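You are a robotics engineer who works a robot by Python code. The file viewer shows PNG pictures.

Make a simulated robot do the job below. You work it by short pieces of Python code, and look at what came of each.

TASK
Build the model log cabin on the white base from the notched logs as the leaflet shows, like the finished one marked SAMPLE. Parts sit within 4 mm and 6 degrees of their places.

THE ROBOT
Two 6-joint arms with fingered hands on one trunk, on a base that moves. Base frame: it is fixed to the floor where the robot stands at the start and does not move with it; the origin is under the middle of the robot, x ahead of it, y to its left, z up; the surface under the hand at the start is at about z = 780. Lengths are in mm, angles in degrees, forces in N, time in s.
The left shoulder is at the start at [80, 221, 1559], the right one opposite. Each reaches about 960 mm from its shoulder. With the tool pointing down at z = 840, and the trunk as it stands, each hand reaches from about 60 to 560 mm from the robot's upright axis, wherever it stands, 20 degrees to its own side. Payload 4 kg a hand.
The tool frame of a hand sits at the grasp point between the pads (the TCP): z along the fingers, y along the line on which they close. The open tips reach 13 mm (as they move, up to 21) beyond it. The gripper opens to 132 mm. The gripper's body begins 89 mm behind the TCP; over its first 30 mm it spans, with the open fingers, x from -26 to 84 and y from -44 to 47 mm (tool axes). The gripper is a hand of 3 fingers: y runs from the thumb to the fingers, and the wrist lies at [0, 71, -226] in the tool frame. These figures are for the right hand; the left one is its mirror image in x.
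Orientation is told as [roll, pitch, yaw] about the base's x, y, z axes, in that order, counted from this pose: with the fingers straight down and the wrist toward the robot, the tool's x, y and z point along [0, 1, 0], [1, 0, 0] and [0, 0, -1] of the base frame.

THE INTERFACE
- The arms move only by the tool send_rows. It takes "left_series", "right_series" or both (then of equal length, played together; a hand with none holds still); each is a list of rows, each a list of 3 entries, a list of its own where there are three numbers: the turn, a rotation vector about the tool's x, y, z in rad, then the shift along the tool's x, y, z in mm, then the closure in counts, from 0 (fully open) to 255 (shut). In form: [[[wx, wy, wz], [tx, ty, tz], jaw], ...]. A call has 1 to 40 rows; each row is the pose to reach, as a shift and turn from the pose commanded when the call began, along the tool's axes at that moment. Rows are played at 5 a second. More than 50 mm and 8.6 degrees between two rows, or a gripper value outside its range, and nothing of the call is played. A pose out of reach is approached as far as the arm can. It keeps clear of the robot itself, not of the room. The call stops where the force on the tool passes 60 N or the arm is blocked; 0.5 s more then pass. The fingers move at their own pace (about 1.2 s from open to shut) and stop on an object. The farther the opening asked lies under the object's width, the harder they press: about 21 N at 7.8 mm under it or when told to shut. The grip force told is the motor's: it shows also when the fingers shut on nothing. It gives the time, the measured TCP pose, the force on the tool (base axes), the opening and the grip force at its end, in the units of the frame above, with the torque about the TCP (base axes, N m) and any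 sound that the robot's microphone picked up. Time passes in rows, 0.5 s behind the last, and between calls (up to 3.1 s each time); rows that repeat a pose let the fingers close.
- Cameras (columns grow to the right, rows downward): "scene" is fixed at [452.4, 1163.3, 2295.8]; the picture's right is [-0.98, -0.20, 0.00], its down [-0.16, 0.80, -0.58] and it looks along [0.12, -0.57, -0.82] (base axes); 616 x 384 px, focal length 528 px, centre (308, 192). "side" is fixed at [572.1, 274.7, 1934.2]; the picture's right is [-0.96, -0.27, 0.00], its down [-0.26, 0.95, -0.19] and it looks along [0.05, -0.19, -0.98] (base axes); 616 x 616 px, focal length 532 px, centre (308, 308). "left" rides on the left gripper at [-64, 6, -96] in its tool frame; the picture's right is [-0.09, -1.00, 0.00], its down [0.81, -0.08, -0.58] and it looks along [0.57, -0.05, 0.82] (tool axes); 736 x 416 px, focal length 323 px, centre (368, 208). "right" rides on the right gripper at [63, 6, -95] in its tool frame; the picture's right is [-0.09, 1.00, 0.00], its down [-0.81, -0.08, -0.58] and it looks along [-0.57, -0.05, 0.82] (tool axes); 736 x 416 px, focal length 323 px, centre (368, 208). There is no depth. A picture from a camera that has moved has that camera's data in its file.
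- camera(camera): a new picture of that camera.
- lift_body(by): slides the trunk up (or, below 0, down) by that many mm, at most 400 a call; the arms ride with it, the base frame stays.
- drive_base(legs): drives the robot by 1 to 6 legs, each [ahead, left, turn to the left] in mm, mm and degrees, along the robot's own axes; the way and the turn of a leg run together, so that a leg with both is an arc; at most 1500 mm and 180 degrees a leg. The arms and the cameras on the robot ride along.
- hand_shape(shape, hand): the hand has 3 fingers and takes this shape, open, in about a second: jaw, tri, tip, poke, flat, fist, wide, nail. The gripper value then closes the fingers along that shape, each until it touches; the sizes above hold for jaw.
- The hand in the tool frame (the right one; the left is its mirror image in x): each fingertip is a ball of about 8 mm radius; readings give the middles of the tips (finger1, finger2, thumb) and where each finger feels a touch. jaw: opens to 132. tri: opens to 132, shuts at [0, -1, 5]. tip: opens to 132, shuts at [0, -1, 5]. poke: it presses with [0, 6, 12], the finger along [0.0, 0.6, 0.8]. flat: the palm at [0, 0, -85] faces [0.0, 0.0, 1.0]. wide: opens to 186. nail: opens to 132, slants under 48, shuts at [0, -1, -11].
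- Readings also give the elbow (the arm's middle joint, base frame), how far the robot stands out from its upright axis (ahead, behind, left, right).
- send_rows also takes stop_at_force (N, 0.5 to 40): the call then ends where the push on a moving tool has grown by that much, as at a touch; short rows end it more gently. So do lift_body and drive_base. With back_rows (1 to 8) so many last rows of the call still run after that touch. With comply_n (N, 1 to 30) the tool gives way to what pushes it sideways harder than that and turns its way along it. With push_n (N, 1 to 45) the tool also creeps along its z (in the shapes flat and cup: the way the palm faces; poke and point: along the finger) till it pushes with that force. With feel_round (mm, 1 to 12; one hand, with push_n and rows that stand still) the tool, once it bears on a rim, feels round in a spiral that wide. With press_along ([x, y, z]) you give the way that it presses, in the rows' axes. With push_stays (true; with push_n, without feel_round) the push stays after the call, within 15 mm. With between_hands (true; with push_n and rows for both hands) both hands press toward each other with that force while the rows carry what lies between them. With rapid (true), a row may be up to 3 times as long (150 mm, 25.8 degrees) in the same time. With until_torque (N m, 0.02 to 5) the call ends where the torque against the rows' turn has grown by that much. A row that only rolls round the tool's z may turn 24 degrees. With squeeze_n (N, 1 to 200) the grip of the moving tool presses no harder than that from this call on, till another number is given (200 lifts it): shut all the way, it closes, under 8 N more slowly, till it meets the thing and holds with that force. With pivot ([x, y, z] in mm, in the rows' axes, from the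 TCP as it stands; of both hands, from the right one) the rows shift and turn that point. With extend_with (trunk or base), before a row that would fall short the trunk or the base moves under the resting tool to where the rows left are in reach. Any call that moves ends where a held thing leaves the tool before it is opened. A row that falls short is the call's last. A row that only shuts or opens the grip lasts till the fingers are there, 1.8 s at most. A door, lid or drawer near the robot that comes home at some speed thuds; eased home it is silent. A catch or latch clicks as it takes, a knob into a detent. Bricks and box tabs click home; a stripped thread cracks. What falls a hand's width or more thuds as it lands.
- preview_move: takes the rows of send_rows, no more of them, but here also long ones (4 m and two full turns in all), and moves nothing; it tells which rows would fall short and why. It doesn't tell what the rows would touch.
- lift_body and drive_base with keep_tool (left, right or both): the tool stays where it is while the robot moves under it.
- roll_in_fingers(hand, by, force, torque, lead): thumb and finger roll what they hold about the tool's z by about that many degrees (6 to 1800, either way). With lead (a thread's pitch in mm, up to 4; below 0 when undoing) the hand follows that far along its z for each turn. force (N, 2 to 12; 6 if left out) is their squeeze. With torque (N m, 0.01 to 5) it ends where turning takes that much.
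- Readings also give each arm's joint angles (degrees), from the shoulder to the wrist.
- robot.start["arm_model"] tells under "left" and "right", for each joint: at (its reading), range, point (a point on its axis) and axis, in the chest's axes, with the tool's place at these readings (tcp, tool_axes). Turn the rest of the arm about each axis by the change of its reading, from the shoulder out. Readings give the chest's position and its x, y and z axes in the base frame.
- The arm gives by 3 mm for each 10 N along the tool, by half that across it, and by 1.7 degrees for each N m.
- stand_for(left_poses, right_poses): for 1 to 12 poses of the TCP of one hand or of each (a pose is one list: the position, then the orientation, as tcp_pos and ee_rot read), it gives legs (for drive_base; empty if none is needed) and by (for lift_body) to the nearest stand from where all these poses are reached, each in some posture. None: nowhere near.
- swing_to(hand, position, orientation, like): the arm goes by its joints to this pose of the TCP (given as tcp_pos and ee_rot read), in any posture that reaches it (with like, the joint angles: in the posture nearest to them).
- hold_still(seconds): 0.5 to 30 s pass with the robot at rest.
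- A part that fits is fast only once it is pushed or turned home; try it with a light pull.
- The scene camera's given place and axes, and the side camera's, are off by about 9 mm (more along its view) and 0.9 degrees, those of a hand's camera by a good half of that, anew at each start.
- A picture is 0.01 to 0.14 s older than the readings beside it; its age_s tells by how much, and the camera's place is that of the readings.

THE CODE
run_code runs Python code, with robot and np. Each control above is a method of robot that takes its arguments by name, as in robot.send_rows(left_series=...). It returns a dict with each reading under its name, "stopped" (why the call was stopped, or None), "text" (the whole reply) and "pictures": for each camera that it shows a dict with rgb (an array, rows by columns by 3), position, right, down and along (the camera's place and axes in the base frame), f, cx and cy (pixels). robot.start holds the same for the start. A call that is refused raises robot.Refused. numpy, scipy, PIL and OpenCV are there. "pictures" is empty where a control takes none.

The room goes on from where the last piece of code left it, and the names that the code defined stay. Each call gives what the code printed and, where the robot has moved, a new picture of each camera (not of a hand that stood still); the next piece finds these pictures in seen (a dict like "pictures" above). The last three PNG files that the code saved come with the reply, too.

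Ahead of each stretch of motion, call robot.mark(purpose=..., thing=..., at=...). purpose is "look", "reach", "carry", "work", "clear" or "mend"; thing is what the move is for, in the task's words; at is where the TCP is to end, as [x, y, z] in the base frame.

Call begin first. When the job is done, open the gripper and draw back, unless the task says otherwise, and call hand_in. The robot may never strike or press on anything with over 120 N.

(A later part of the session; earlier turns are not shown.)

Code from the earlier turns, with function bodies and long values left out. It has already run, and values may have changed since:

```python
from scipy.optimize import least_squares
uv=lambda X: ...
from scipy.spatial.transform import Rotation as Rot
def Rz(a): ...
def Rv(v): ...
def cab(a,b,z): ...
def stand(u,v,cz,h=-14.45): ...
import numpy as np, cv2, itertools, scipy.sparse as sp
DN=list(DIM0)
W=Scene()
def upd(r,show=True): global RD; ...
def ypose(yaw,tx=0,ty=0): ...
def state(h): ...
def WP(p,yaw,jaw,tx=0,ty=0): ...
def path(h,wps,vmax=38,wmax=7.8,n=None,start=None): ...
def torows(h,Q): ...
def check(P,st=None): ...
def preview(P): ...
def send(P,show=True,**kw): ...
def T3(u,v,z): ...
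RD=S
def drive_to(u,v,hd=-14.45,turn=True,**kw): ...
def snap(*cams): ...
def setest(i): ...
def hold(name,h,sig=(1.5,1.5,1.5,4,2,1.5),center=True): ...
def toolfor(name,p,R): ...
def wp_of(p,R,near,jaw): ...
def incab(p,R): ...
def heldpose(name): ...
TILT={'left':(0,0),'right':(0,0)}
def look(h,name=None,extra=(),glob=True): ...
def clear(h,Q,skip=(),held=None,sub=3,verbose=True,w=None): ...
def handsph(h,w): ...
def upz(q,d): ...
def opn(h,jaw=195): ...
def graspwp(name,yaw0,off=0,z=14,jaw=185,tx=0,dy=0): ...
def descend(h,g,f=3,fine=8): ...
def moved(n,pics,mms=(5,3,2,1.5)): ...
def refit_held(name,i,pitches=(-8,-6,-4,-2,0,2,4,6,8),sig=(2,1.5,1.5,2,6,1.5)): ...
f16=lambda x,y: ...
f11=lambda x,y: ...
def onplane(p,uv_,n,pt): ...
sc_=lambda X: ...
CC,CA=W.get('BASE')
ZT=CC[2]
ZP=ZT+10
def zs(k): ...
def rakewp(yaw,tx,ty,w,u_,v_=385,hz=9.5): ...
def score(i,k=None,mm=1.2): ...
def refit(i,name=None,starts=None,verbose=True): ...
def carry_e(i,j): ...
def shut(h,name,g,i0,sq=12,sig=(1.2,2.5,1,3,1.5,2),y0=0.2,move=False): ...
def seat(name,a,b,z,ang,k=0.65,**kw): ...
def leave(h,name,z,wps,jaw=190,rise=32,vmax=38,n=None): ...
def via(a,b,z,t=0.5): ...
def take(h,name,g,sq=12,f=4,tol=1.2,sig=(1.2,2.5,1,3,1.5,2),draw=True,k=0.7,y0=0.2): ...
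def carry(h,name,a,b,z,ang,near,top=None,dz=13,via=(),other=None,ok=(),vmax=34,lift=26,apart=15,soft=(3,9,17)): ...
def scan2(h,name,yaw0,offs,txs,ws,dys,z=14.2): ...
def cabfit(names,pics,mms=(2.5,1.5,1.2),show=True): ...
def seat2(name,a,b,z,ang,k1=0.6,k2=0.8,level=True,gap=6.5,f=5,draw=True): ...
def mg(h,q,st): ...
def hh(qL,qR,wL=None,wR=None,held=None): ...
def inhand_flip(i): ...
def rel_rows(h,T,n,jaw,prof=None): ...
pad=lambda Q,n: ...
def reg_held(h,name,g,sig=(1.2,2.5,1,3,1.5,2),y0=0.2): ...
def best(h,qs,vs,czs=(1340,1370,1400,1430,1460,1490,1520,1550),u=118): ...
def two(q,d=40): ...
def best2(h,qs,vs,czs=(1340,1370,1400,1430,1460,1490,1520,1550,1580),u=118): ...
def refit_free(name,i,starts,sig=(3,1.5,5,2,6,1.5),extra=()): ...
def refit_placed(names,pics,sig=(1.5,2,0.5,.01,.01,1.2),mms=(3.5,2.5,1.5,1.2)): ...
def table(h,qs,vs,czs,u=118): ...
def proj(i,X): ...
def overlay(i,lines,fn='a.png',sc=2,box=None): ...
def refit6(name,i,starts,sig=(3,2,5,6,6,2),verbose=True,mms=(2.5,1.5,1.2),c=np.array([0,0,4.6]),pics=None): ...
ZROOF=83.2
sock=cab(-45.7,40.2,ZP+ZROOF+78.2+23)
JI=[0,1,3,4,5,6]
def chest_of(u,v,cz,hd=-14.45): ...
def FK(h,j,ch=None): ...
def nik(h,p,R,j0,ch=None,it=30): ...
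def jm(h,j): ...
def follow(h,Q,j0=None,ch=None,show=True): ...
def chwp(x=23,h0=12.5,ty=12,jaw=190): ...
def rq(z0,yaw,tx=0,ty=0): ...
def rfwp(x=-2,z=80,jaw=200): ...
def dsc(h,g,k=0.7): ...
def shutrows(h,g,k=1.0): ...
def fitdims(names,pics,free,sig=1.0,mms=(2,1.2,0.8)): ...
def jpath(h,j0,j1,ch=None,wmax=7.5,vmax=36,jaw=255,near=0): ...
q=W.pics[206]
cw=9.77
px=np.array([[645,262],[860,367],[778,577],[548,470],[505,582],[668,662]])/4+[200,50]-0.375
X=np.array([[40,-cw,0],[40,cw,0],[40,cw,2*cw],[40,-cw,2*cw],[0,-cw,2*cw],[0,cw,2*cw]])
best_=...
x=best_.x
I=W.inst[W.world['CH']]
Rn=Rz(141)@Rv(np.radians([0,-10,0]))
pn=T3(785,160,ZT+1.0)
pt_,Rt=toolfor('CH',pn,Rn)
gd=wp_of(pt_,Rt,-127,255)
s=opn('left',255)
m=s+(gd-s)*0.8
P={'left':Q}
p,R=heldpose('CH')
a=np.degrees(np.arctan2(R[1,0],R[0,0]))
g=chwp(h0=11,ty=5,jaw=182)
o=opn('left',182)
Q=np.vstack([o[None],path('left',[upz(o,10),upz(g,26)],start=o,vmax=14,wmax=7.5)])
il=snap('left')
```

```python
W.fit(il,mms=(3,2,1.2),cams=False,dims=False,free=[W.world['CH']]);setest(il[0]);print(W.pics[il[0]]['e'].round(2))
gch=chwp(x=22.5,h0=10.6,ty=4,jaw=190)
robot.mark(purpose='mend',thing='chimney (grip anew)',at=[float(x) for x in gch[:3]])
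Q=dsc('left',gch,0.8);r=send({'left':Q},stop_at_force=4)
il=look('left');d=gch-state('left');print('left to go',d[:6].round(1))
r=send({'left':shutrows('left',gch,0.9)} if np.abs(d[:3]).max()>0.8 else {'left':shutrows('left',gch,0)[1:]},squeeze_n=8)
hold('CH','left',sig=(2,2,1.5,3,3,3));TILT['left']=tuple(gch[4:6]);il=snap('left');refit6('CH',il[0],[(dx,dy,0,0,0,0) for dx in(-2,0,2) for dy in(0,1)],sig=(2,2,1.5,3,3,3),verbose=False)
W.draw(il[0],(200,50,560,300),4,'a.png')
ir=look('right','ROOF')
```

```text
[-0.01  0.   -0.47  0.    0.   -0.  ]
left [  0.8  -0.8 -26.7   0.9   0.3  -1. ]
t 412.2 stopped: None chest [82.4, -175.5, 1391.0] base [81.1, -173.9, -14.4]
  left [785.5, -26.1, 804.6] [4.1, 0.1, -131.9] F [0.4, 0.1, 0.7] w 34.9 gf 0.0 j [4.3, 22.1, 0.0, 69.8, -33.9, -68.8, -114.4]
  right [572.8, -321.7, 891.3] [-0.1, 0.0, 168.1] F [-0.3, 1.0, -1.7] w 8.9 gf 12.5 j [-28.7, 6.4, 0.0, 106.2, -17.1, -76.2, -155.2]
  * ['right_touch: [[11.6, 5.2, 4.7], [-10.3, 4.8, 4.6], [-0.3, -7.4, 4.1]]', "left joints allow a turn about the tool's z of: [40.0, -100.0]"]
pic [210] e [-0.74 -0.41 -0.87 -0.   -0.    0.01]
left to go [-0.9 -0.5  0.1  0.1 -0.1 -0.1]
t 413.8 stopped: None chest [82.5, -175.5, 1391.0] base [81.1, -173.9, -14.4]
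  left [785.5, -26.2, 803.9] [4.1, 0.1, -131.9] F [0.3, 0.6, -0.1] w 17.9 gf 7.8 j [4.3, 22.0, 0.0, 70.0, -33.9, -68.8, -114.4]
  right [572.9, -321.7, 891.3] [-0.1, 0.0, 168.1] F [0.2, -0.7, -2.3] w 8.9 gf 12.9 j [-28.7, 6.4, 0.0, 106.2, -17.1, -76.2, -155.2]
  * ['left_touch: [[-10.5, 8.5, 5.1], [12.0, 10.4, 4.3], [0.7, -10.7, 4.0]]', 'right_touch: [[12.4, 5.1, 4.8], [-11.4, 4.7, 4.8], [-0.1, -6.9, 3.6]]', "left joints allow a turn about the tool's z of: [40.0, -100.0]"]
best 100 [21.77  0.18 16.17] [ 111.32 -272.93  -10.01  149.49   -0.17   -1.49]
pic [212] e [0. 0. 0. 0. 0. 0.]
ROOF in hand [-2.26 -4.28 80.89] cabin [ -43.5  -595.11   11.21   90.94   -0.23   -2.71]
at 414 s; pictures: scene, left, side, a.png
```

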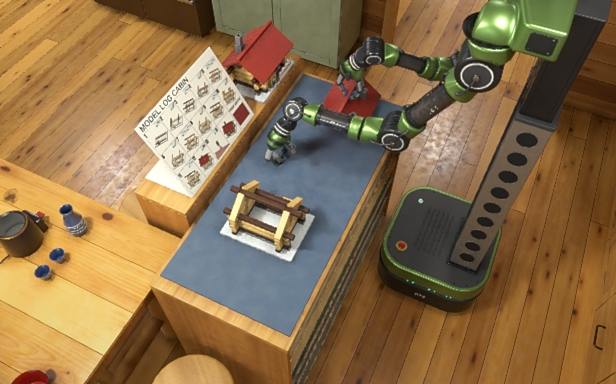

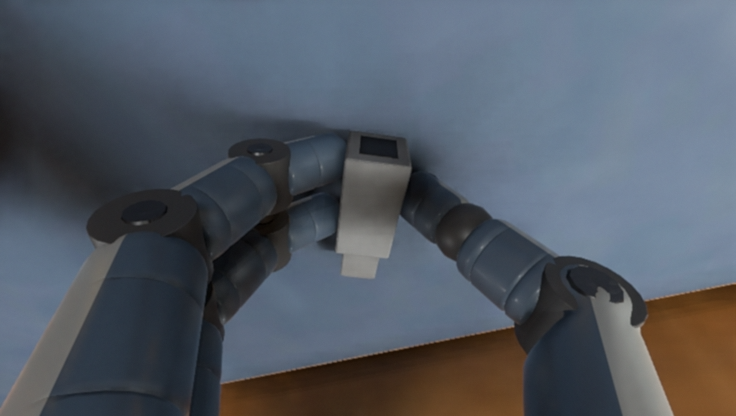

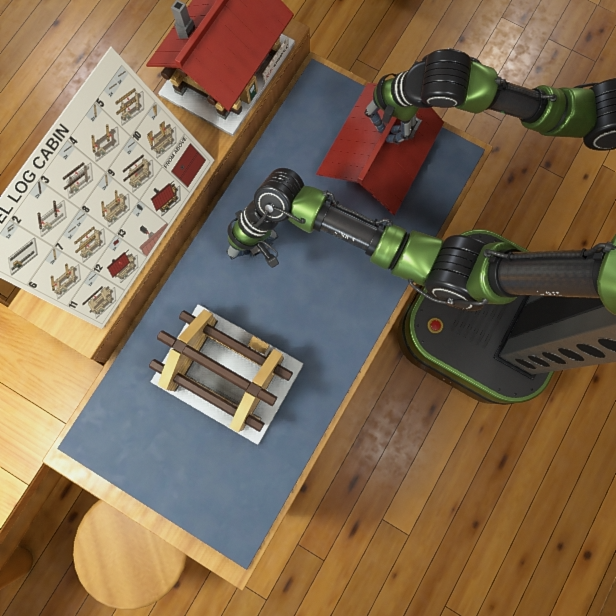

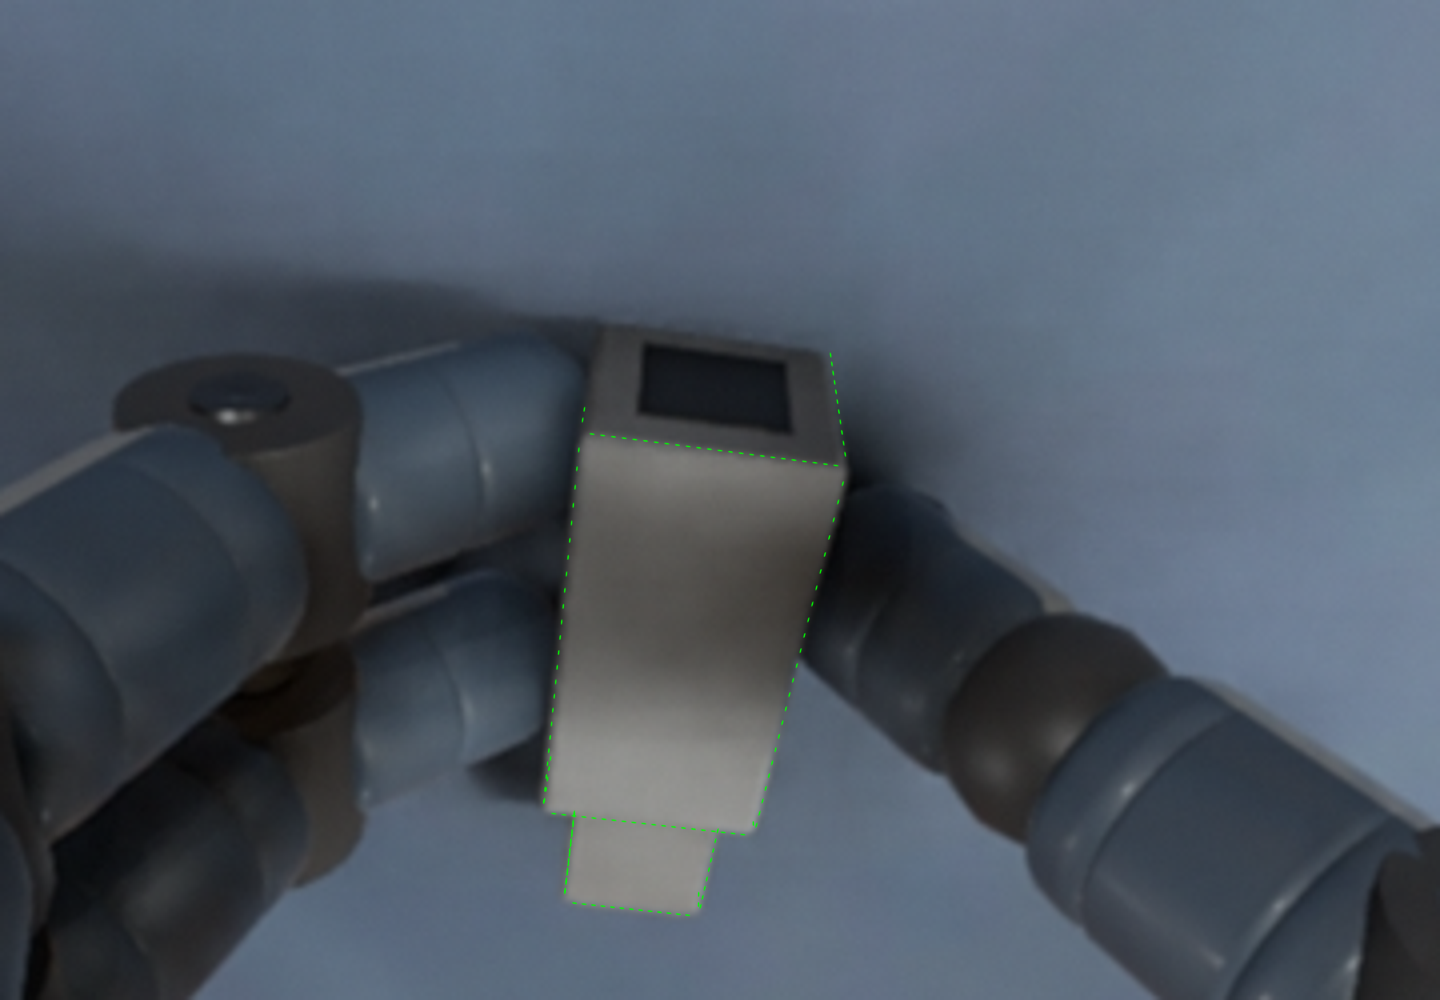

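```python
gc=opn('left',255);preL=np.array([upz(gc,d) for d in (1.5,4,8,15,27,42)])
robot.mark(purpose='carry',thing='chimney (picked up early)',at=[float(x) for x in sock])
r=send({'left':preL})
il=look('left','CH');print(round(score(il[0],W.world['CH'])));W.draw(il[0],(200,50,560,300),4,'a.png')
```

```text
t 415.5 stopped: None chest [82.3, -175.5, 1391.0] base [81.1, -173.9, -14.4]
  left [783.5, -29.0, 847.7] [4.1, 0.2, -131.9] F [0.5, -0.2, 0.3] w 17.9 gf 8.2 j [4.3, 21.7, 0.0, 77.4, -32.6, -74.8, -118.5]
  right [572.7, -321.7, 891.3] [-0.1, 0.0, 168.1] F [0.1, -0.1, -1.4] w 8.9 gf 13.0 j [-28.7, 6.4, 0.0, 106.2, -17.1, -76.2, -155.2]
  * ['left_touch: [[-10.7, 10.0, 5.0], [11.7, 9.4, 5.7], [0.0, -11.2, 3.7]]', 'right_touch: [[11.2, 5.4, 4.6], [-10.3, 4.7, 5.4], [-0.1, -6.7, 4.8]]', "left joints allow a turn about the tool's z of: [40.0, -80.0]"]
pic [213] e [0. 0. 0. 0. 0. 0.]
CH in hand [22.    0.44 16.01] cabin [ 110.44 -275.36   33.65  149.81    0.47   -1.34]
91
at 415 s; pictures: scene, left, side, a.png
```

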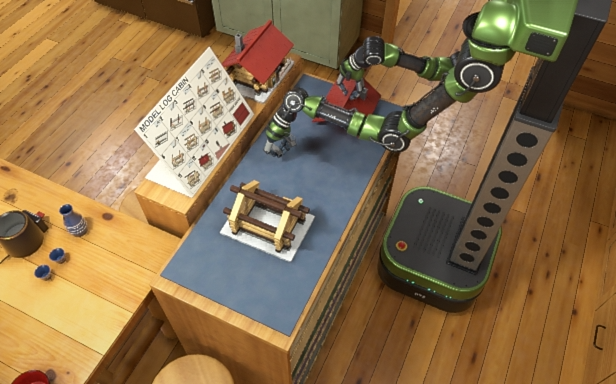

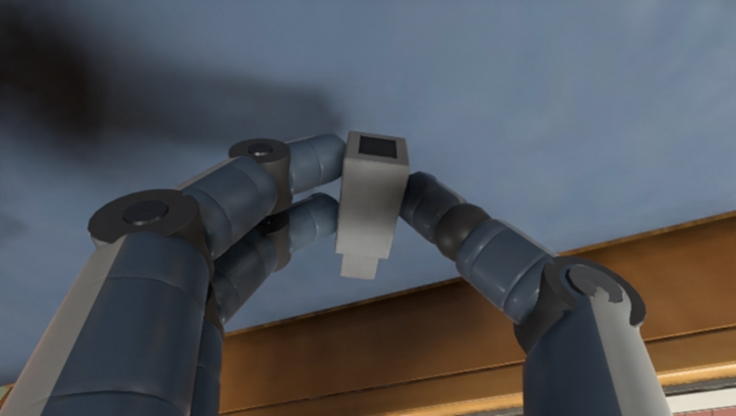

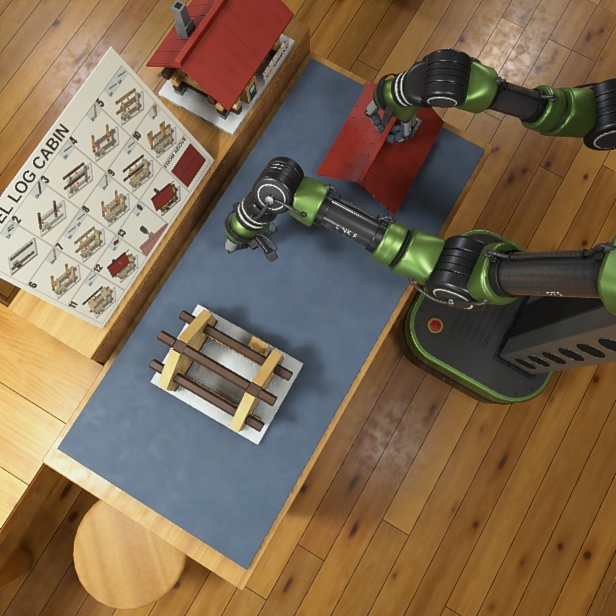

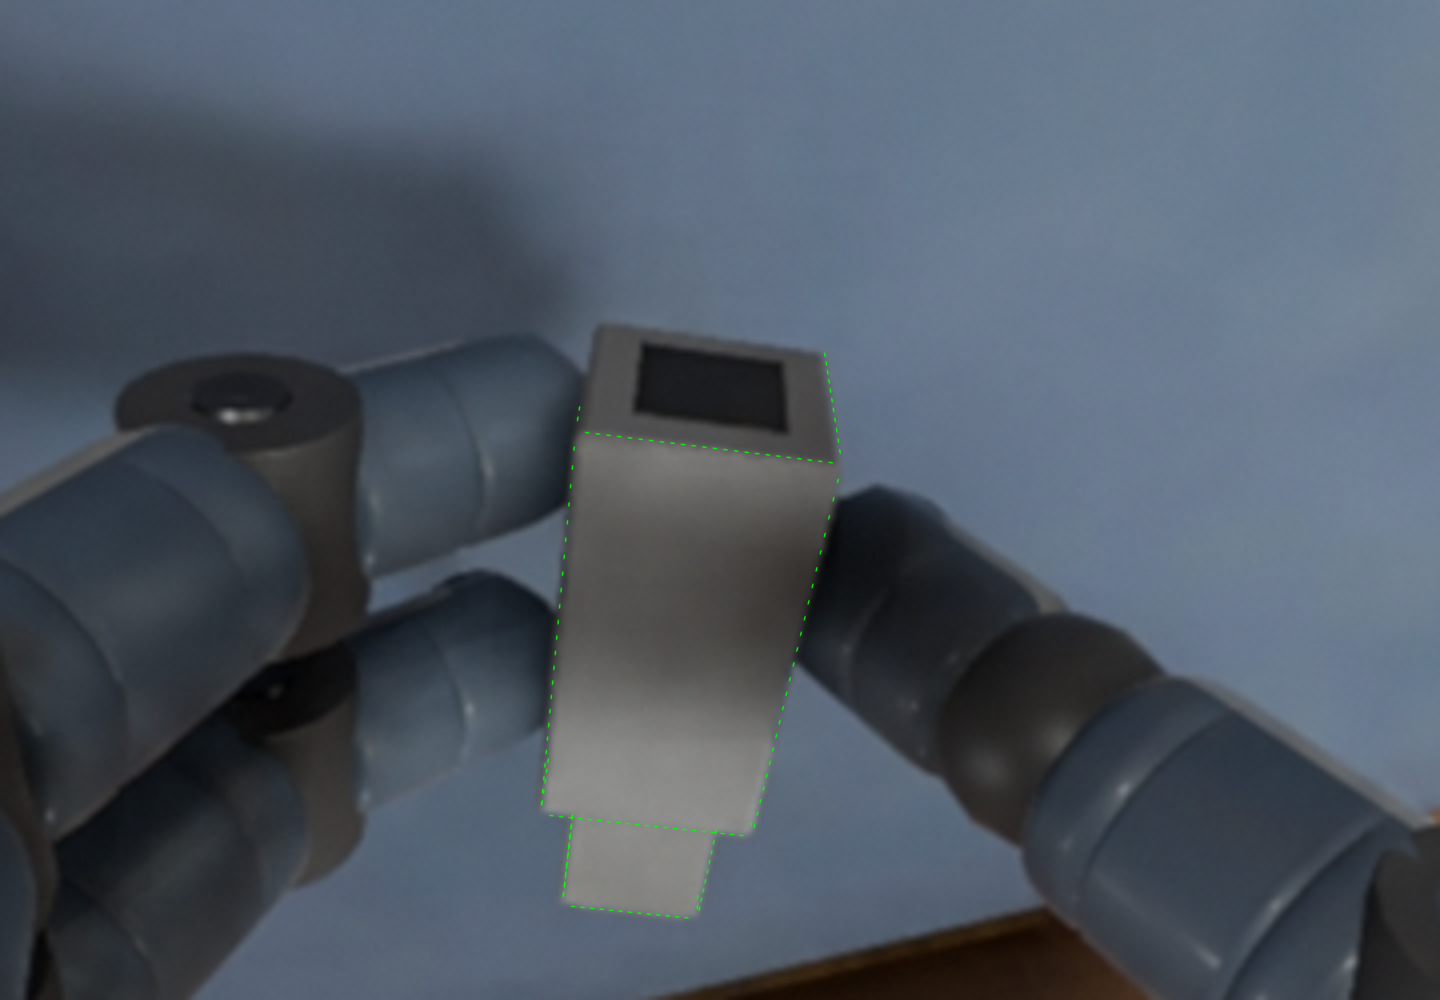

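```python
cw=W.dv[DN.index('cw')]
def chgoal(pr_,Rr,dz=0,dxy=(0,0)):
    """tool way point with the chimney's shoulder dz over the socket's top"""
    d=W.dims();top=pr_+Rr@[d['ka']+dxy[0],d['kb']+dxy[1],d['kz']+dz];Rc=Rr@np.array([[0,0,-1.],[0,1,0],[1,0,0]])
    pt_,Rt=toolfor('CH',top-Rc@[0,0,d['cw']],Rc);return wp_of(pt_,Rt,76.6,255)
kroof=W.world['ROOF'];W.add('ROOF','R',cab(0,0,ZP+ZROOF),Rz(CA),mode='free',sig=(1,1,1,1,1,1))
C=chgoal(cab(0,0,ZP+ZROOF),Rz(CA));print(C.round(1));clear('left',np.array([upz(C,30),C]),w=18);clear('left',np.array([C]),w=34)
W.world['ROOF']=kroof
for u_,v_ in((110,405),(110,385),(119,400)):
    ch5=chest_of(u_,v_,1582);j,e=nik('left',C[:3],ypose(*C[3:6]),[-20,0,0,70,110,-30,0],ch5,it=80);print(u_,v_,j.round(),round(jm('left',j)),*[f"{z0}/{y}:{mg('right',rq(z0,y),stand(u_,v_,1582))[0]:.0f}" for z0,y in((83,76.6),(110,76.6),(158,95),(197,167))])
for psi,vr,u_ in((76.6,330,625),(60,310,600),(50,290,600),(45,270,580)):
    B=WP(T3(u_,-148+vr,915),psi,255,0,-86);j1,e=nik('left',B[:3],ypose(*B[3:6]),[36,-19,0,102,82,-75,3],it=80);print(psi,vr,j1.round(),round(jm('left',j1)))
```

```text
[717.5 300.2 983.5  77.7   1.8 -86.4 255. ]
clear [('ROOF', 2.4, 1.0), ('DL3', 31.2, 1.0), ('G2', 32.8, 1.0)]
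clear [('ROOF', 6.2, 0.0), ('DL3', 31.2, 0.0), ('G2', 32.9, 0.0)]
110 405 [-25. -13.   0.  71. 155. -33. -65.] 9 83/76.6:13 110/76.6:9 158/95:11 197/167:21
110 385 [-20. -14.   0.  72. 147. -35. -59.] 17 83/76.6:7 110/76.6:10 158/95:11 197/167:23
119 400 [-25. -14.   0.  72. 155. -33. -65.] 9 83/76.6:13 110/76.6:8 158/95:10 197/167:22
76.6 330 [ 41. -16.   0.  97.  88. -80.  -6.] 35
60 310 [  47.  -11.    0.   93.   85. -102.   -6.] 13
50 290 [  45.   -7.    0.   89.   84. -110.   -7.] 5
45 270 [  45.   -8.    0.   90.   83. -115.   -7.] 0
at 415 s; pictures: none, as the robot has not moved
```

```python
B=WP(T3(600,-148+315,920),62,255,0,-86);j1,e=nik('left',B[:3],ypose(*B[3:6]),[47,-11,0,93,85,-100,-6],it=80)
j0=follow('left',opn('left',255)[None],show=False)[-1];s=state('left')
QJ=jpath('left',j0,j1,near=s[3],wmax=7.9);n=len(QJ);t=np.arange(1,n+1)/n
QJ[:,2]=np.maximum(QJ[:,2],s[2]+(B[2]-s[2])*(1-(1-t)**2.5))
J=follow('left',QJ,show=False);print(n,min(jm('left',j) for j in J),np.abs(np.diff(J,axis=0)).max(0).round(1),np.degrees(Rot.from_matrix(ypose(*s[3:6]).T@ypose(*B[3:6])).magnitude()))
clear('left',QJ,held='CH',skip=('ROOF',));P={'left':QJ};check(P)
rows=torows('left',QJ);print(np.round([np.degrees(np.linalg.norm(x[0])) for x in rows]))
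print(preview(P))
```

```text
26 14.603819776058913 [2.  1.5 0.  3.2 5.2 3.5 5.4] 170.1266457474013
clear []
rows 26 arms apart 157 {'left': (np.float64(14.4), 25, 5, [47.0, -12.0, 95.0, -86.0, -101.0, 5.0])}
[  4.  12.  20.  27.  35.  43.  51.  59.  67.  74.  82.  90.  98. 105. 113. 121. 128. 136. 144. 151. 158. 166. 173. 180. 173. 170.]
left hand would fall short: row 25, 26 (row 25: joint 5 at its end (1 is at the shoulder); short by 13.0 mm and 320.0 degrees; another posture of the arm reaches the last pose; with extend_with the robot looks for a place from which the rows are in reach)
left fingertips at the last pose, as now bent (base frame): [[635.0, 23.0, 932.0], [634.0, 24.0, 908.0], [618.0, -4.0, 920.0]]
{'stopped': None, 'text': 'left hand would fall short: row 25, 26 (row 25: joint 5 at its end (1 is at the shoulder); short by 13.0 mm and 320.0 degrees; another posture of the arm reaches the last pose; with extend_with the robot looks for a place from which the rows are in reach)\nleft fingertips at the last pose, as now bent (base frame): [[635.0, 23.0, 932.0], [634.0, 24.0, 908.0], [618.0, -4.0, 920.0]]', 'left hand would fall short': 'row 25, 26 (row 25: joint 5 at its end (1 is at the shoulder); short by 13.0 mm and 320.0 degrees; another posture of the arm reaches the last pose; with extend_with the robot looks for a place from which the rows are in reach)', 'left fingertips at the last pose, as now bent (base frame)': [[635.0, 23.0, 932.0], [634.0, 24.0, 908.0], [618.0, -4.0, 920.0]], 'pictures': {}}
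at 415 s; pictures: scene, side
```

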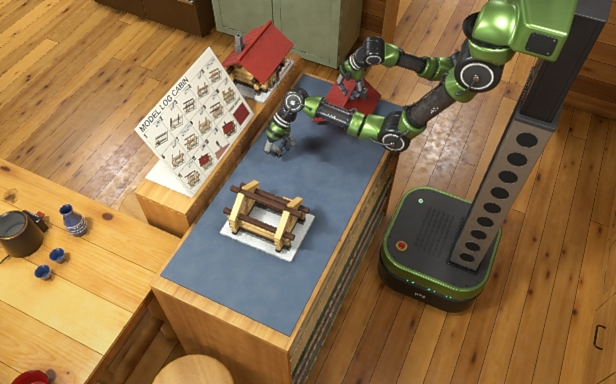

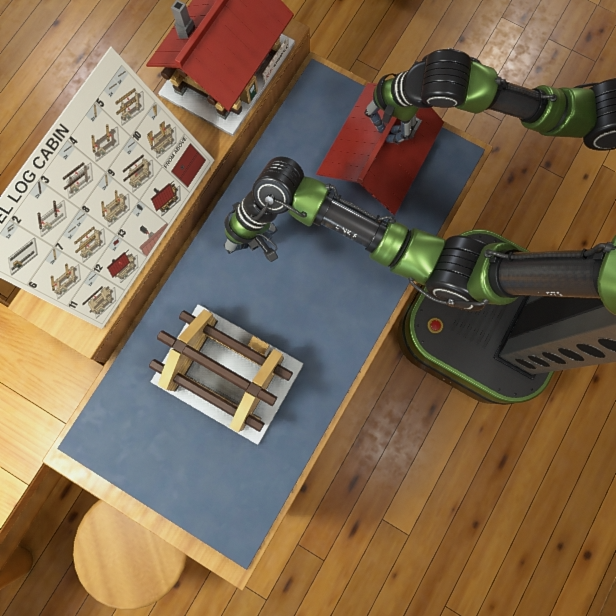

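```python
if 'torows0' not in globals(): torows0=torows
def torows(h,Q):
    rows=torows0(h,Q);prev=np.zeros(3)
    for x in rows:
        w=np.array(x[0]);n_=np.linalg.norm(w)
        if n_>2:
            w2=w-2*np.pi*w/n_
            if np.linalg.norm(w2-prev)<np.linalg.norm(w-prev):w=w2
        x[0]=w.tolist();prev=w
    return rows
rows=torows('left',QJ);print(np.round([np.degrees(np.linalg.norm(x[0])) for x in rows]),np.degrees(np.linalg.norm(np.diff([x[0] for x in rows],axis=0),axis=1)).round(1))
print(preview(P)['text'])
```

```text
[  4.  12.  20.  27.  35.  43.  51.  59.  67.  74.  82.  90.  98. 105. 113. 121. 128. 136. 144. 151. 158. 166. 173. 180. 187. 190.] [7.8 7.8 7.8 7.8 7.8 7.9 7.9 7.9 7.9 7.9 7.9 7.9 7.9 7.9 7.9 8.  8.  8.1 8.1 8.2 8.4 8.6 8.9 9.3 4.8]
every row is in reach
left fingertips at the last pose, as now bent (base frame): [[635.0, 23.0, 932.0], [634.0, 24.0, 908.0], [618.0, -4.0, 920.0]]
every row is in reach
left fingertips at the last pose, as now bent (base frame): [[635.0, 23.0, 932.0], [634.0, 24.0, 908.0], [618.0, -4.0, 920.0]]
at 415 s; pictures: scene, side
```

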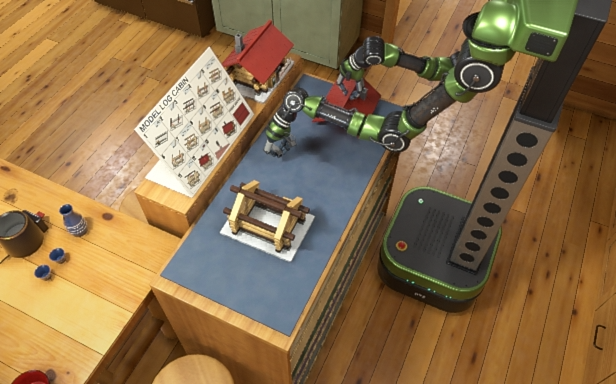

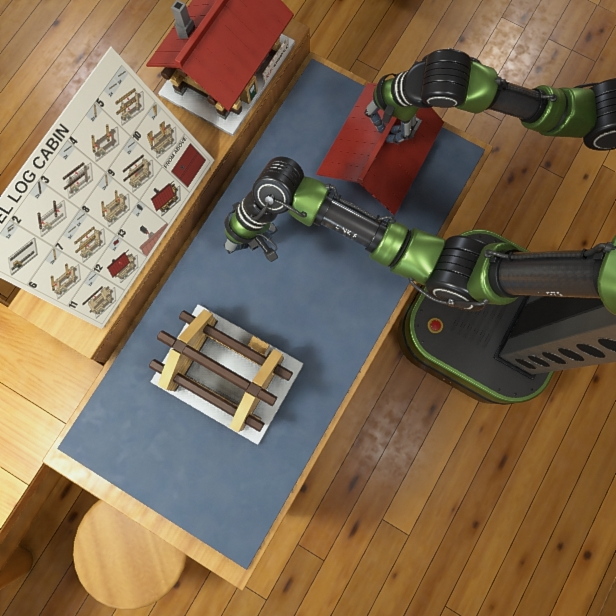

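```python
QJ=jpath('left',j0,j1,near=s[3],wmax=7.1);n=len(QJ);t=np.arange(1,n+1)/n
QJ[:,2]=np.maximum(QJ[:,2],s[2]+(B[2]-s[2])*(1-(1-t)**2.5))
P={'left':QJ};rows=torows('left',QJ);assert np.degrees(np.linalg.norm(np.diff([x[0] for x in rows],axis=0),axis=1)).max()<8.55
r=send(P)
if not r['stopped'] and r['left_grip_width']>16:
    robot.mark(purpose='carry',thing='roof',at=[float(x) for x in cab(-2,0,ZP+ZROOF+80)])
    r=upd(robot.lift_body(by=190.0))
il=look('left','CH');ir=look('right','ROOF');print(round(score(il[0],W.world['CH'])),round(score(ir[0],W.world['ROOF'])))
W.draw(il[0],None,2,'a.png');W.draw(ir[0],None,2,'b.png')
```

```text
t 421.6 stopped: None chest [82.8, -174.8, 1390.2] base [81.1, -173.9, -14.4]
  left [623.7, 13.0, 920.7] [-85.8, -0.1, 62.2] F [0.0, -0.2, -0.7] w 18.2 gf 8.7 j [47.5, -12.3, 0.0, 95.6, 85.4, -100.7, -4.8]
  right [572.7, -321.6, 891.4] [-0.1, 0.0, 168.1] F [-0.4, 0.2, -1.7] w 8.9 gf 13.1 j [-28.6, 6.5, 0.0, 106.0, -17.0, -76.1, -155.2]
  * ['left_touch: [[-11.2, 9.2, 5.3], [11.4, 10.3, 5.3], [-0.4, -9.6, 4.8]]', 'right_touch: [[12.5, 5.3, 5.4], [-11.1, 4.3, 5.4], [0.3, -7.2, 4.0]]', "left joints allow a turn about the tool's z of: [100.0, -130.0]"]
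t 424.6 stopped: None chest [83.2, -174.8, 1578.8] base [81.1, -173.9, -14.4]
  left [623.5, 12.8, 1109.6] [-85.8, -0.1, 62.2] F [0.2, -0.2, 0.1] w 18.2 gf 8.0 j [47.5, -12.3, 0.0, 95.6, 85.5, -100.6, -4.9]
  right [572.2, -320.8, 1079.8] [-0.1, 0.0, 168.1] F [0.2, 1.4, -1.2] w 8.9 gf 12.8 j [-28.6, 6.6, 0.0, 106.0, -17.0, -76.1, -155.2]
  * ['left_touch: [[-11.2, 9.3, 4.8], [11.8, 9.9, 5.3], [-0.4, -9.7, 4.7]]', 'right_touch: [[12.1, 5.8, 4.7], [-10.6, 5.4, 5.3], [-0.3, -6.9, 3.6]]']
pic [214] e [ 0.02  0.98  1.32 -0.   -0.02  0.05]
CH in hand [21.84  0.4  16.07] cabin [ -61.34 -263.53  288.37 -121.28  -87.97  105.91]
pic [215] e [0. 0. 0. 0. 0. 0.]
ROOF in hand [-2.17 -4.27 80.93] cabin [ -43.68 -594.82  200.51   90.98   -0.16   -2.61]
97 163
at 425 s; pictures: scene, right, left, side, a.png, b.png
```

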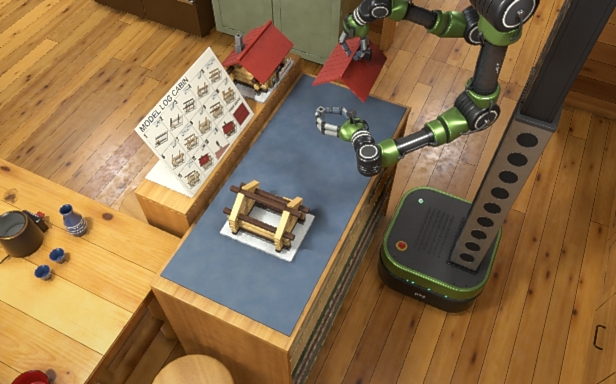

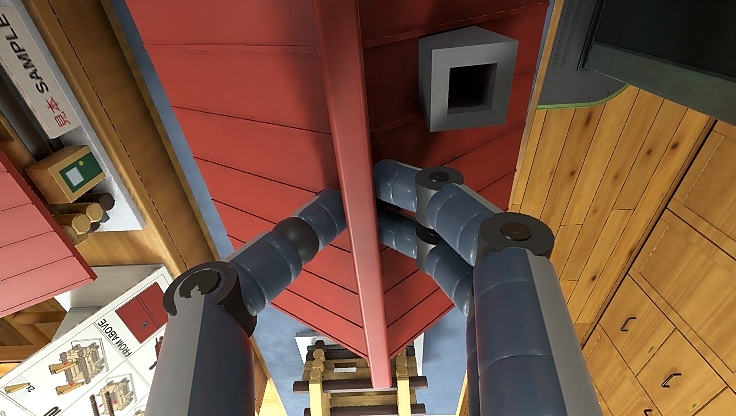

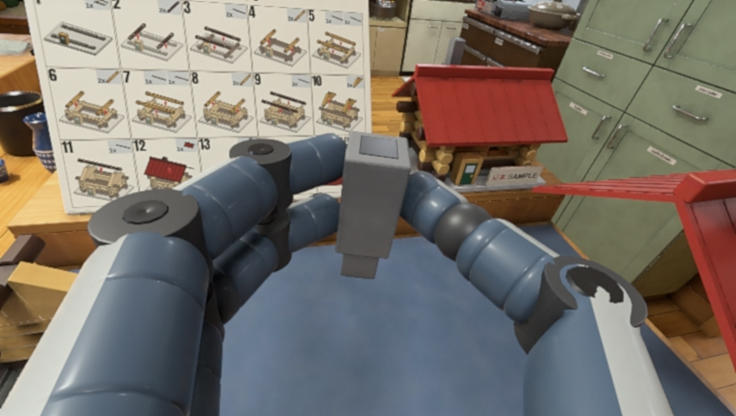

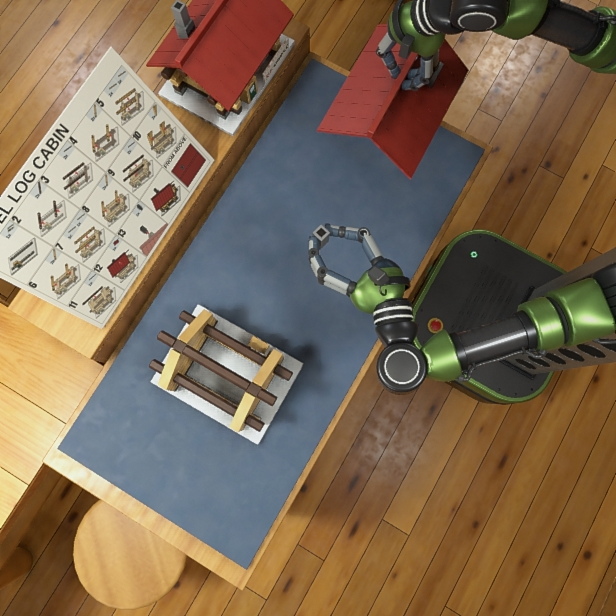

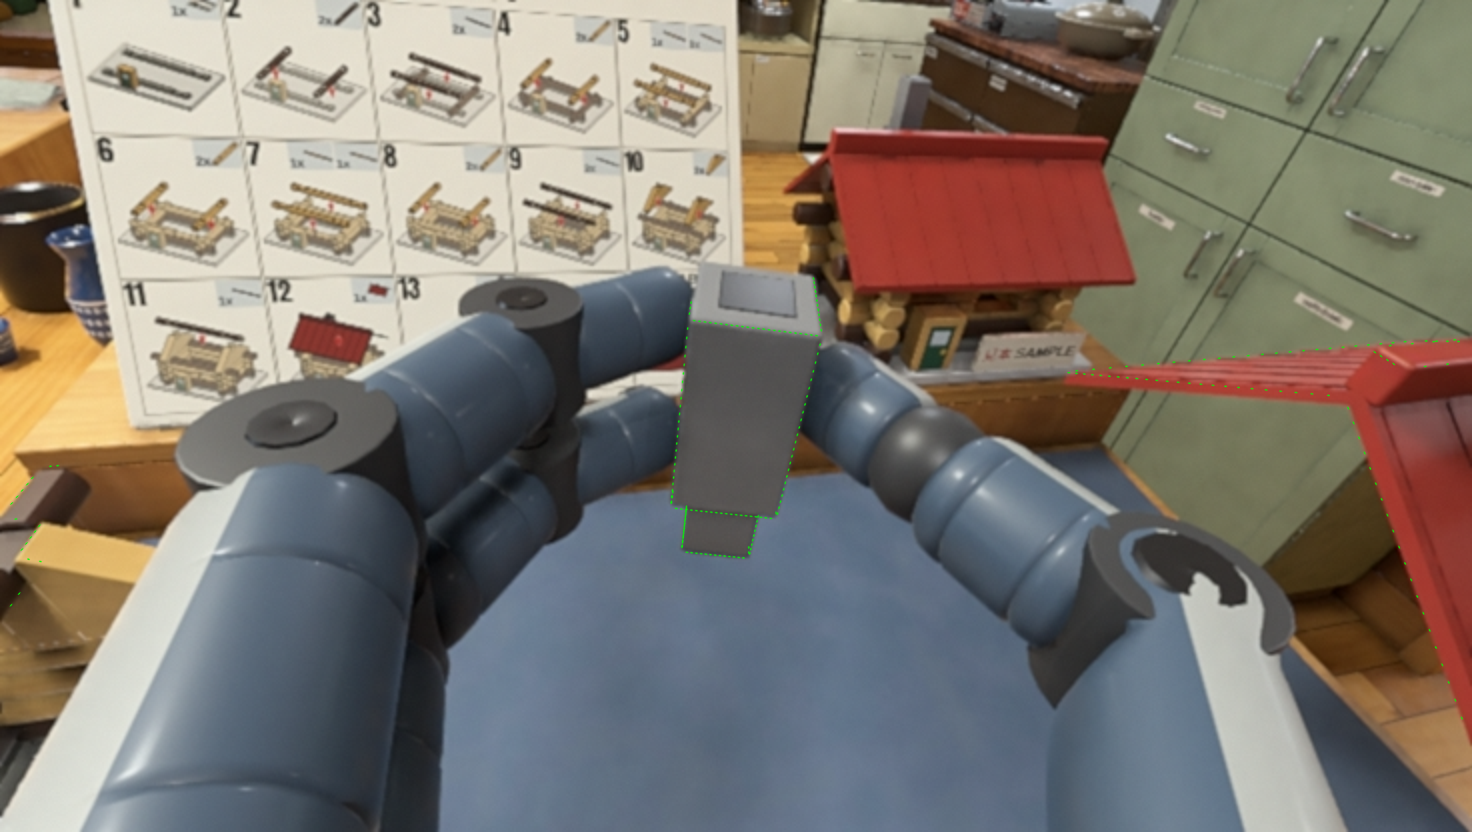

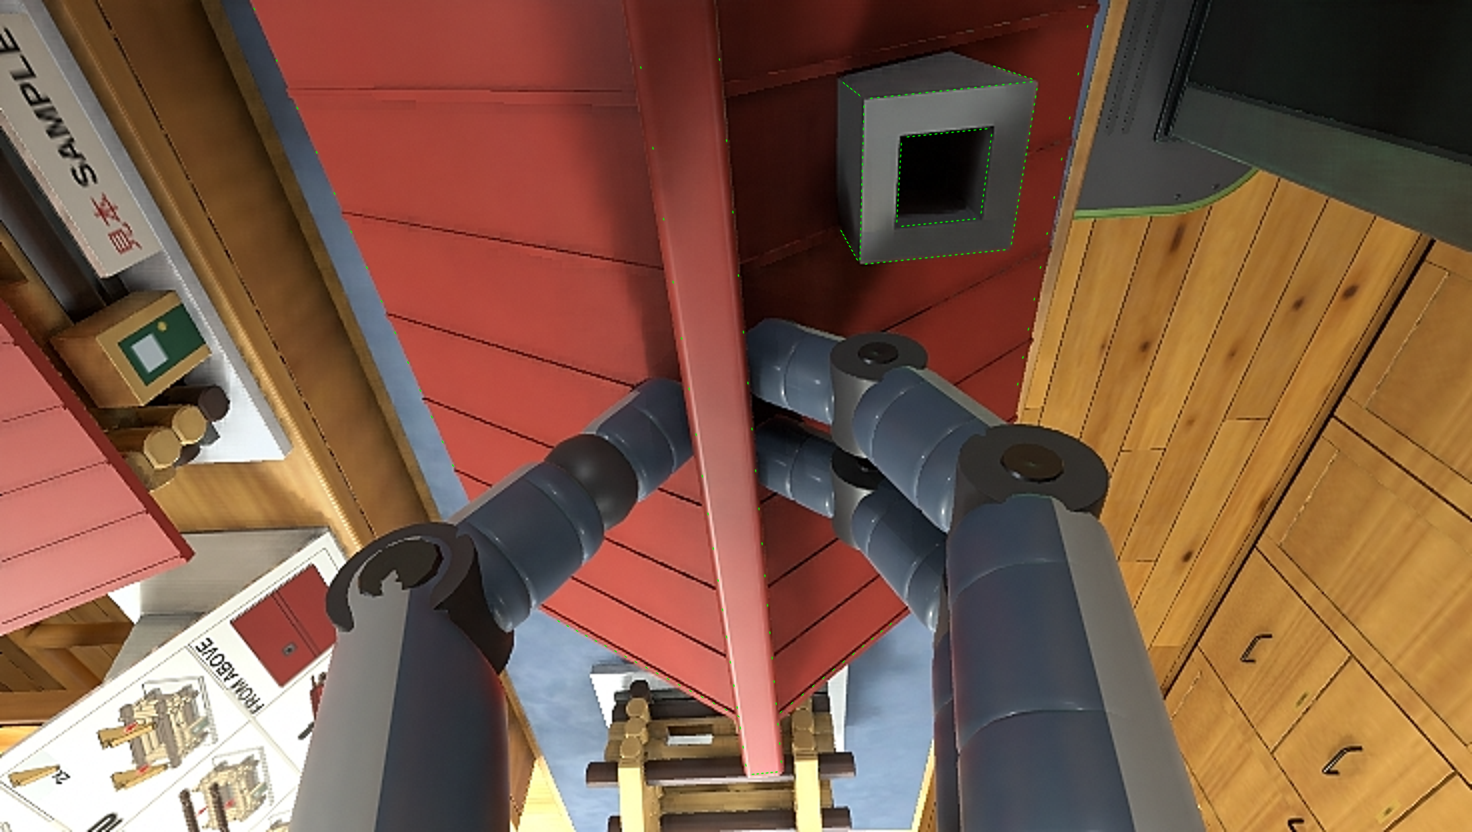

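```python
r=drive_to(112,398);print(r['stopped'])
ir=look('right','ROOF',extra=('left','side','scene'));print(round(score(ir[0],W.world['ROOF'])));W.draw(ir[0],None,2,'a.png')
```

```text
t 428.1 stopped: None chest [208.2, 350.0, 1579.0] base [209.8, 351.6, -13.3]
  left [746.2, 544.2, 1111.0] [-85.8, -0.1, 63.0] F [-0.2, -0.1, 0.0] w 18.2 gf 8.5 j [47.5, -12.4, 0.0, 95.8, 85.5, -100.7, -4.8]
  right [698.1, 210.8, 1080.8] [-0.1, -0.1, 168.9] F [0.4, -0.2, -1.9] w 8.9 gf 13.0 j [-28.6, 6.6, 0.0, 106.1, -17.0, -76.3, -155.3]
  * ['left_touch: [[-11.8, 8.6, 4.0], [11.5, 10.2, 5.3], [0.0, -10.2, 4.4]]', 'right_touch: [[12.1, 4.1, 5.3], [-10.5, 5.5, 4.2], [-0.1, -6.5, 4.6]]']
stand [ 109.3  390.8 1579. ] -13.5
None
pic [216, 217, 218, 219] e [ 0.31  0.29  0.28  0.   -0.01  0.01]
ROOF in hand [-1.97 -4.2  80.87] cabin [-44.46 -48.76 202.27  91.82  -0.11  -2.55]
156
at 428 s; pictures: scene, right, left, side, a.png
```

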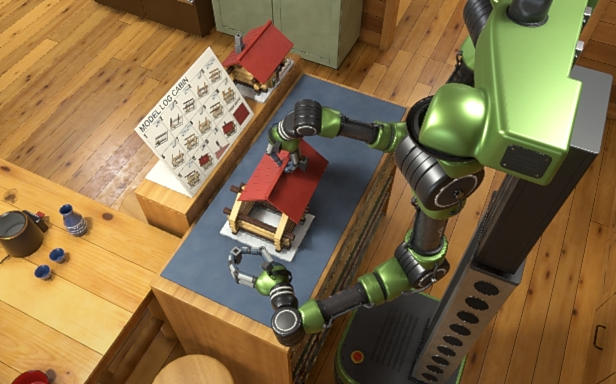

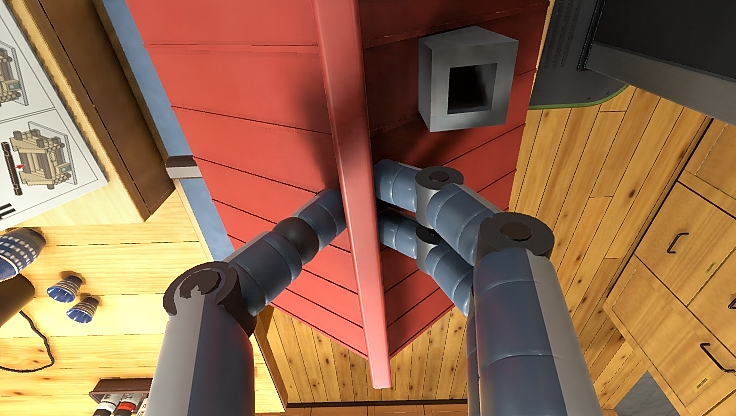

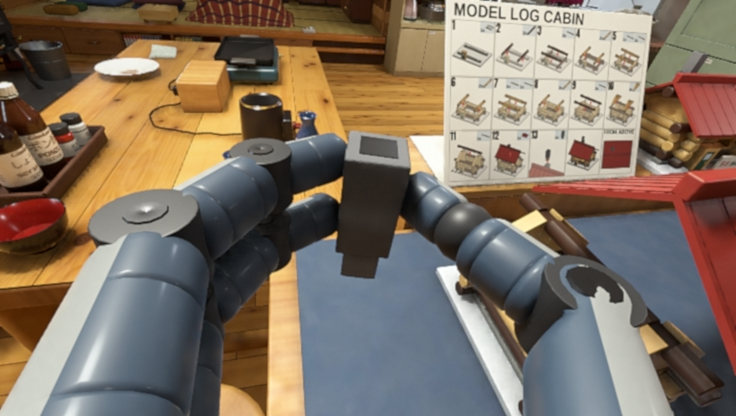

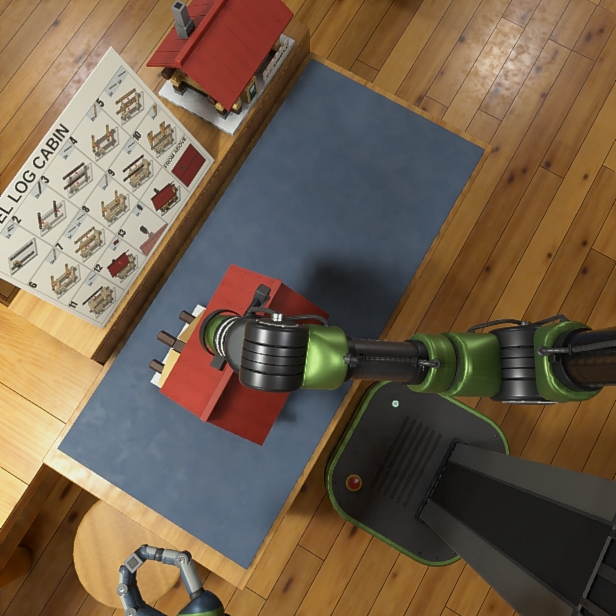

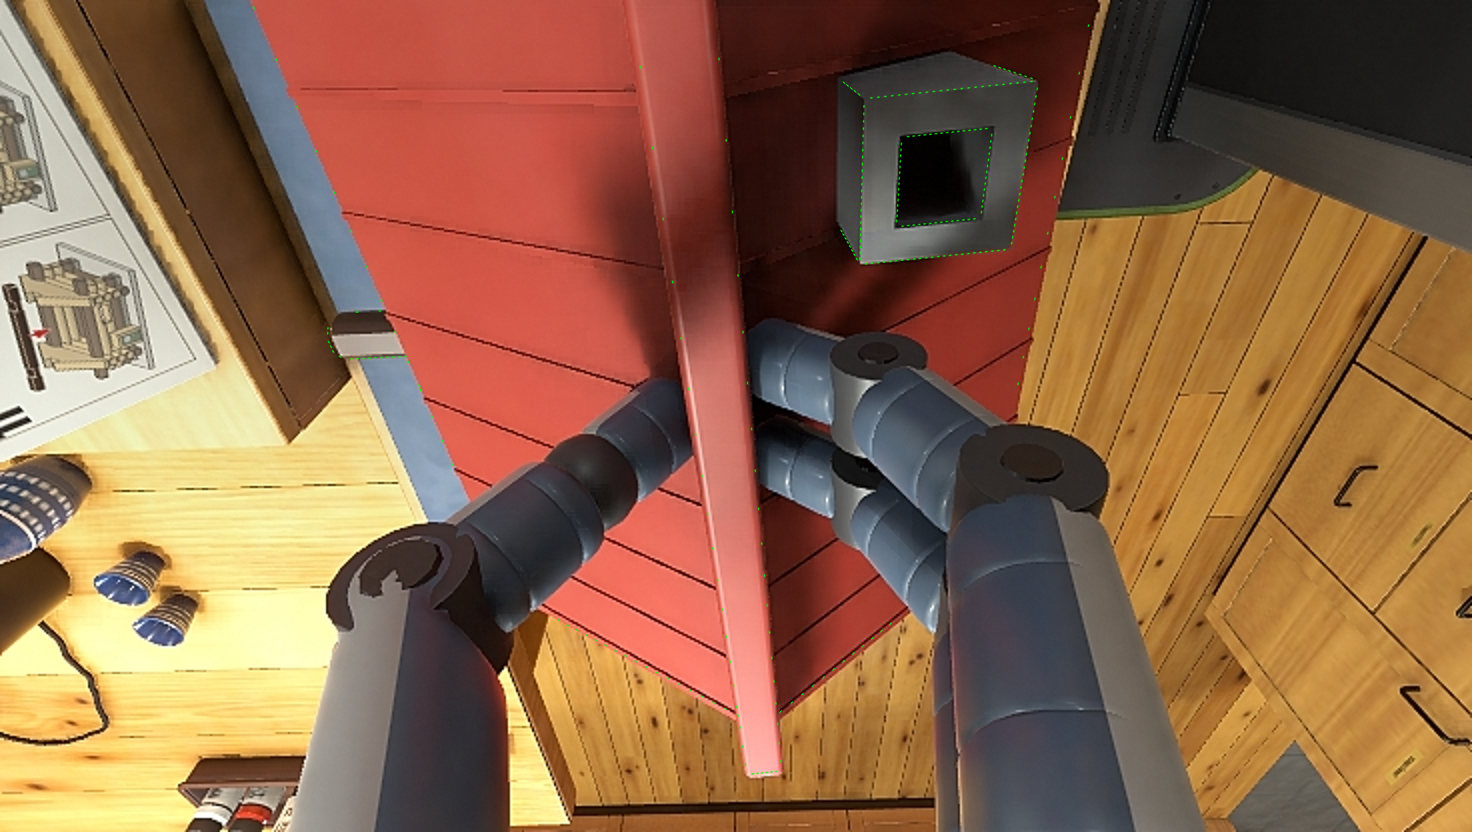

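```python
pts=[]
for a_ in np.linspace(-124.4,124.4,26):
    for b_,z_ in((-5.1,143.2),(5.1,143.2),(-9.1,138.2),(9.1,138.2)):pts.append((a_,b_-0.5,z_))
    for b_ in(-60,60):pts.append((a_,b_,91.8))
for a_ in(-90.3,-69.7,69.7,90.3):
    for t in np.linspace(0,1,10):
        for sg in(-1,1):pts.append((a_,sg*(11.9+73.4*t),82.4+60.3-51.3*t))
CABP=np.array([cab(a_,b_,ZP+z_) for a_,b_,z_ in pts])
def roofgap(q):
    I=W.inst[W.world['ROOF']];Rt=ypose(*q[3:6]);p=q[:3]+Rt@I['p'];R=Rt@I['R'];Y=(CABP-p)@R;m=(np.abs(Y[:,0])<132)&(np.abs(Y[:,1])<104)
    return ((67.4-0.677*np.abs(Y[m,1]))-Y[m,2]).min() if m.any() else 999
def roofwp(z0,ang=0,a=0,b=-0.3):
    pt_,Rt=toolfor('ROOF',cab(a,b,ZP+z0),Rz(CA+ang));return wp_of(pt_,Rt,90,255)
s=opn('right',255);w1=roofwp(178,48,-14,-14);w2=roofwp(152,20,0,-1);w3=roofwp(118,2);hv=roofwp(ZROOF+20,-0.2)
Q=path('right',[w1,w2,w3,hv],start=s,vmax=16,wmax=6)
J=follow('right',Q,show=False)
for q,j in zip(Q,J):print(np.r_[uv(q[:3]),q[3:6]].round(1),round(roofgap(q)),round(jm('right',j)),j[JI].round())
print(round(roofgap(roofwp(ZROOF)),1));follow('right',[roofwp(ZROOF-3)],J[-1]);check({'right':Q})
```

```text
[ 626.1  381.6 1081.2  166.    -0.3   -0.1] 60 20 [ -29.    8.  104.  -19.  -77. -152.]
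[ 631.2  387.4 1078.8  160.    -0.8   -0.1] 56 26 [ -30.   10.  102.  -22.  -79. -146.]
[ 636.   393.  1076.   154.    -1.3   -0.1] 51 33 [ -31.   11.   99.  -26.  -81. -139.]
[ 640.6  398.2 1072.8  148.    -1.7   -0.1] 46 32 [ -31.   13.   96.  -28.  -83. -133.]
[ 644.9  403.1 1069.3  142.1   -2.1   -0.1] 43 29 [ -32.   15.   93.  -31.  -86. -127.]
[ 648.9  407.7 1065.5  136.1   -2.4   -0. ] 40 27 [ -32.   17.   90.  -33.  -88. -121.]
[ 652.7  411.9 1061.5  130.1   -2.5   -0. ] 38 25 [ -33.   18.   87.  -35.  -90. -116.]
[ 656.3  415.7 1057.3  124.1   -2.6   -0. ] 37 22 [ -33.   20.   84.  -36.  -93. -110.]
[ 660.   419.6 1052.9  118.1   -2.6   -0. ] 39 20 [ -34.   22.   80.  -37.  -95. -104.]
[ 663.8  423.4 1047.9  112.1   -2.6   -0. ] 40 18 [-34.  24.  77. -38. -97. -98.]
[ 666.9  426.6 1042.2  106.1   -2.6   -0. ] 42 16 [-34.  25.  73. -38. -99. -92.]
[ 668.8  428.7 1035.7  100.1   -2.6   -0. ] 43 14 [ -34.   27.   70.  -38. -101.  -86.]
[ 669.1  429.6 1028.    94.1   -2.6   -0. ] 44 12 [ -34.   28.   66.  -37. -103.  -80.]
[ 669.1  430.1 1019.    88.1   -2.6   -0. ] 44 10 [ -33.   30.   63.  -36. -105.  -74.]
[ 669.1  430.5 1007.2   82.1   -2.6   -0. ] 38 9 [ -33.   31.   58.  -34. -106.  -67.]
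[669.1 430.7 991.3  77.9  -2.6  -0. ] 27 10 [ -33.   32.   53.  -32. -105.  -61.]
[669.1 430.7 983.3  76.9  -2.6  -0. ] 19 11 [ -33.   33.   51.  -32. -104.  -60.]
-0.4
[ -33.   34.   44.  -31. -100.  -57.] 15 
rows 17 arms apart 155 {'right': (np.float64(8.5), 14, 7, [33.0, 32.0, 52.0, -32.0, -105.0, -60.0])}
at 428 s; pictures: none, as the robot has not moved
```

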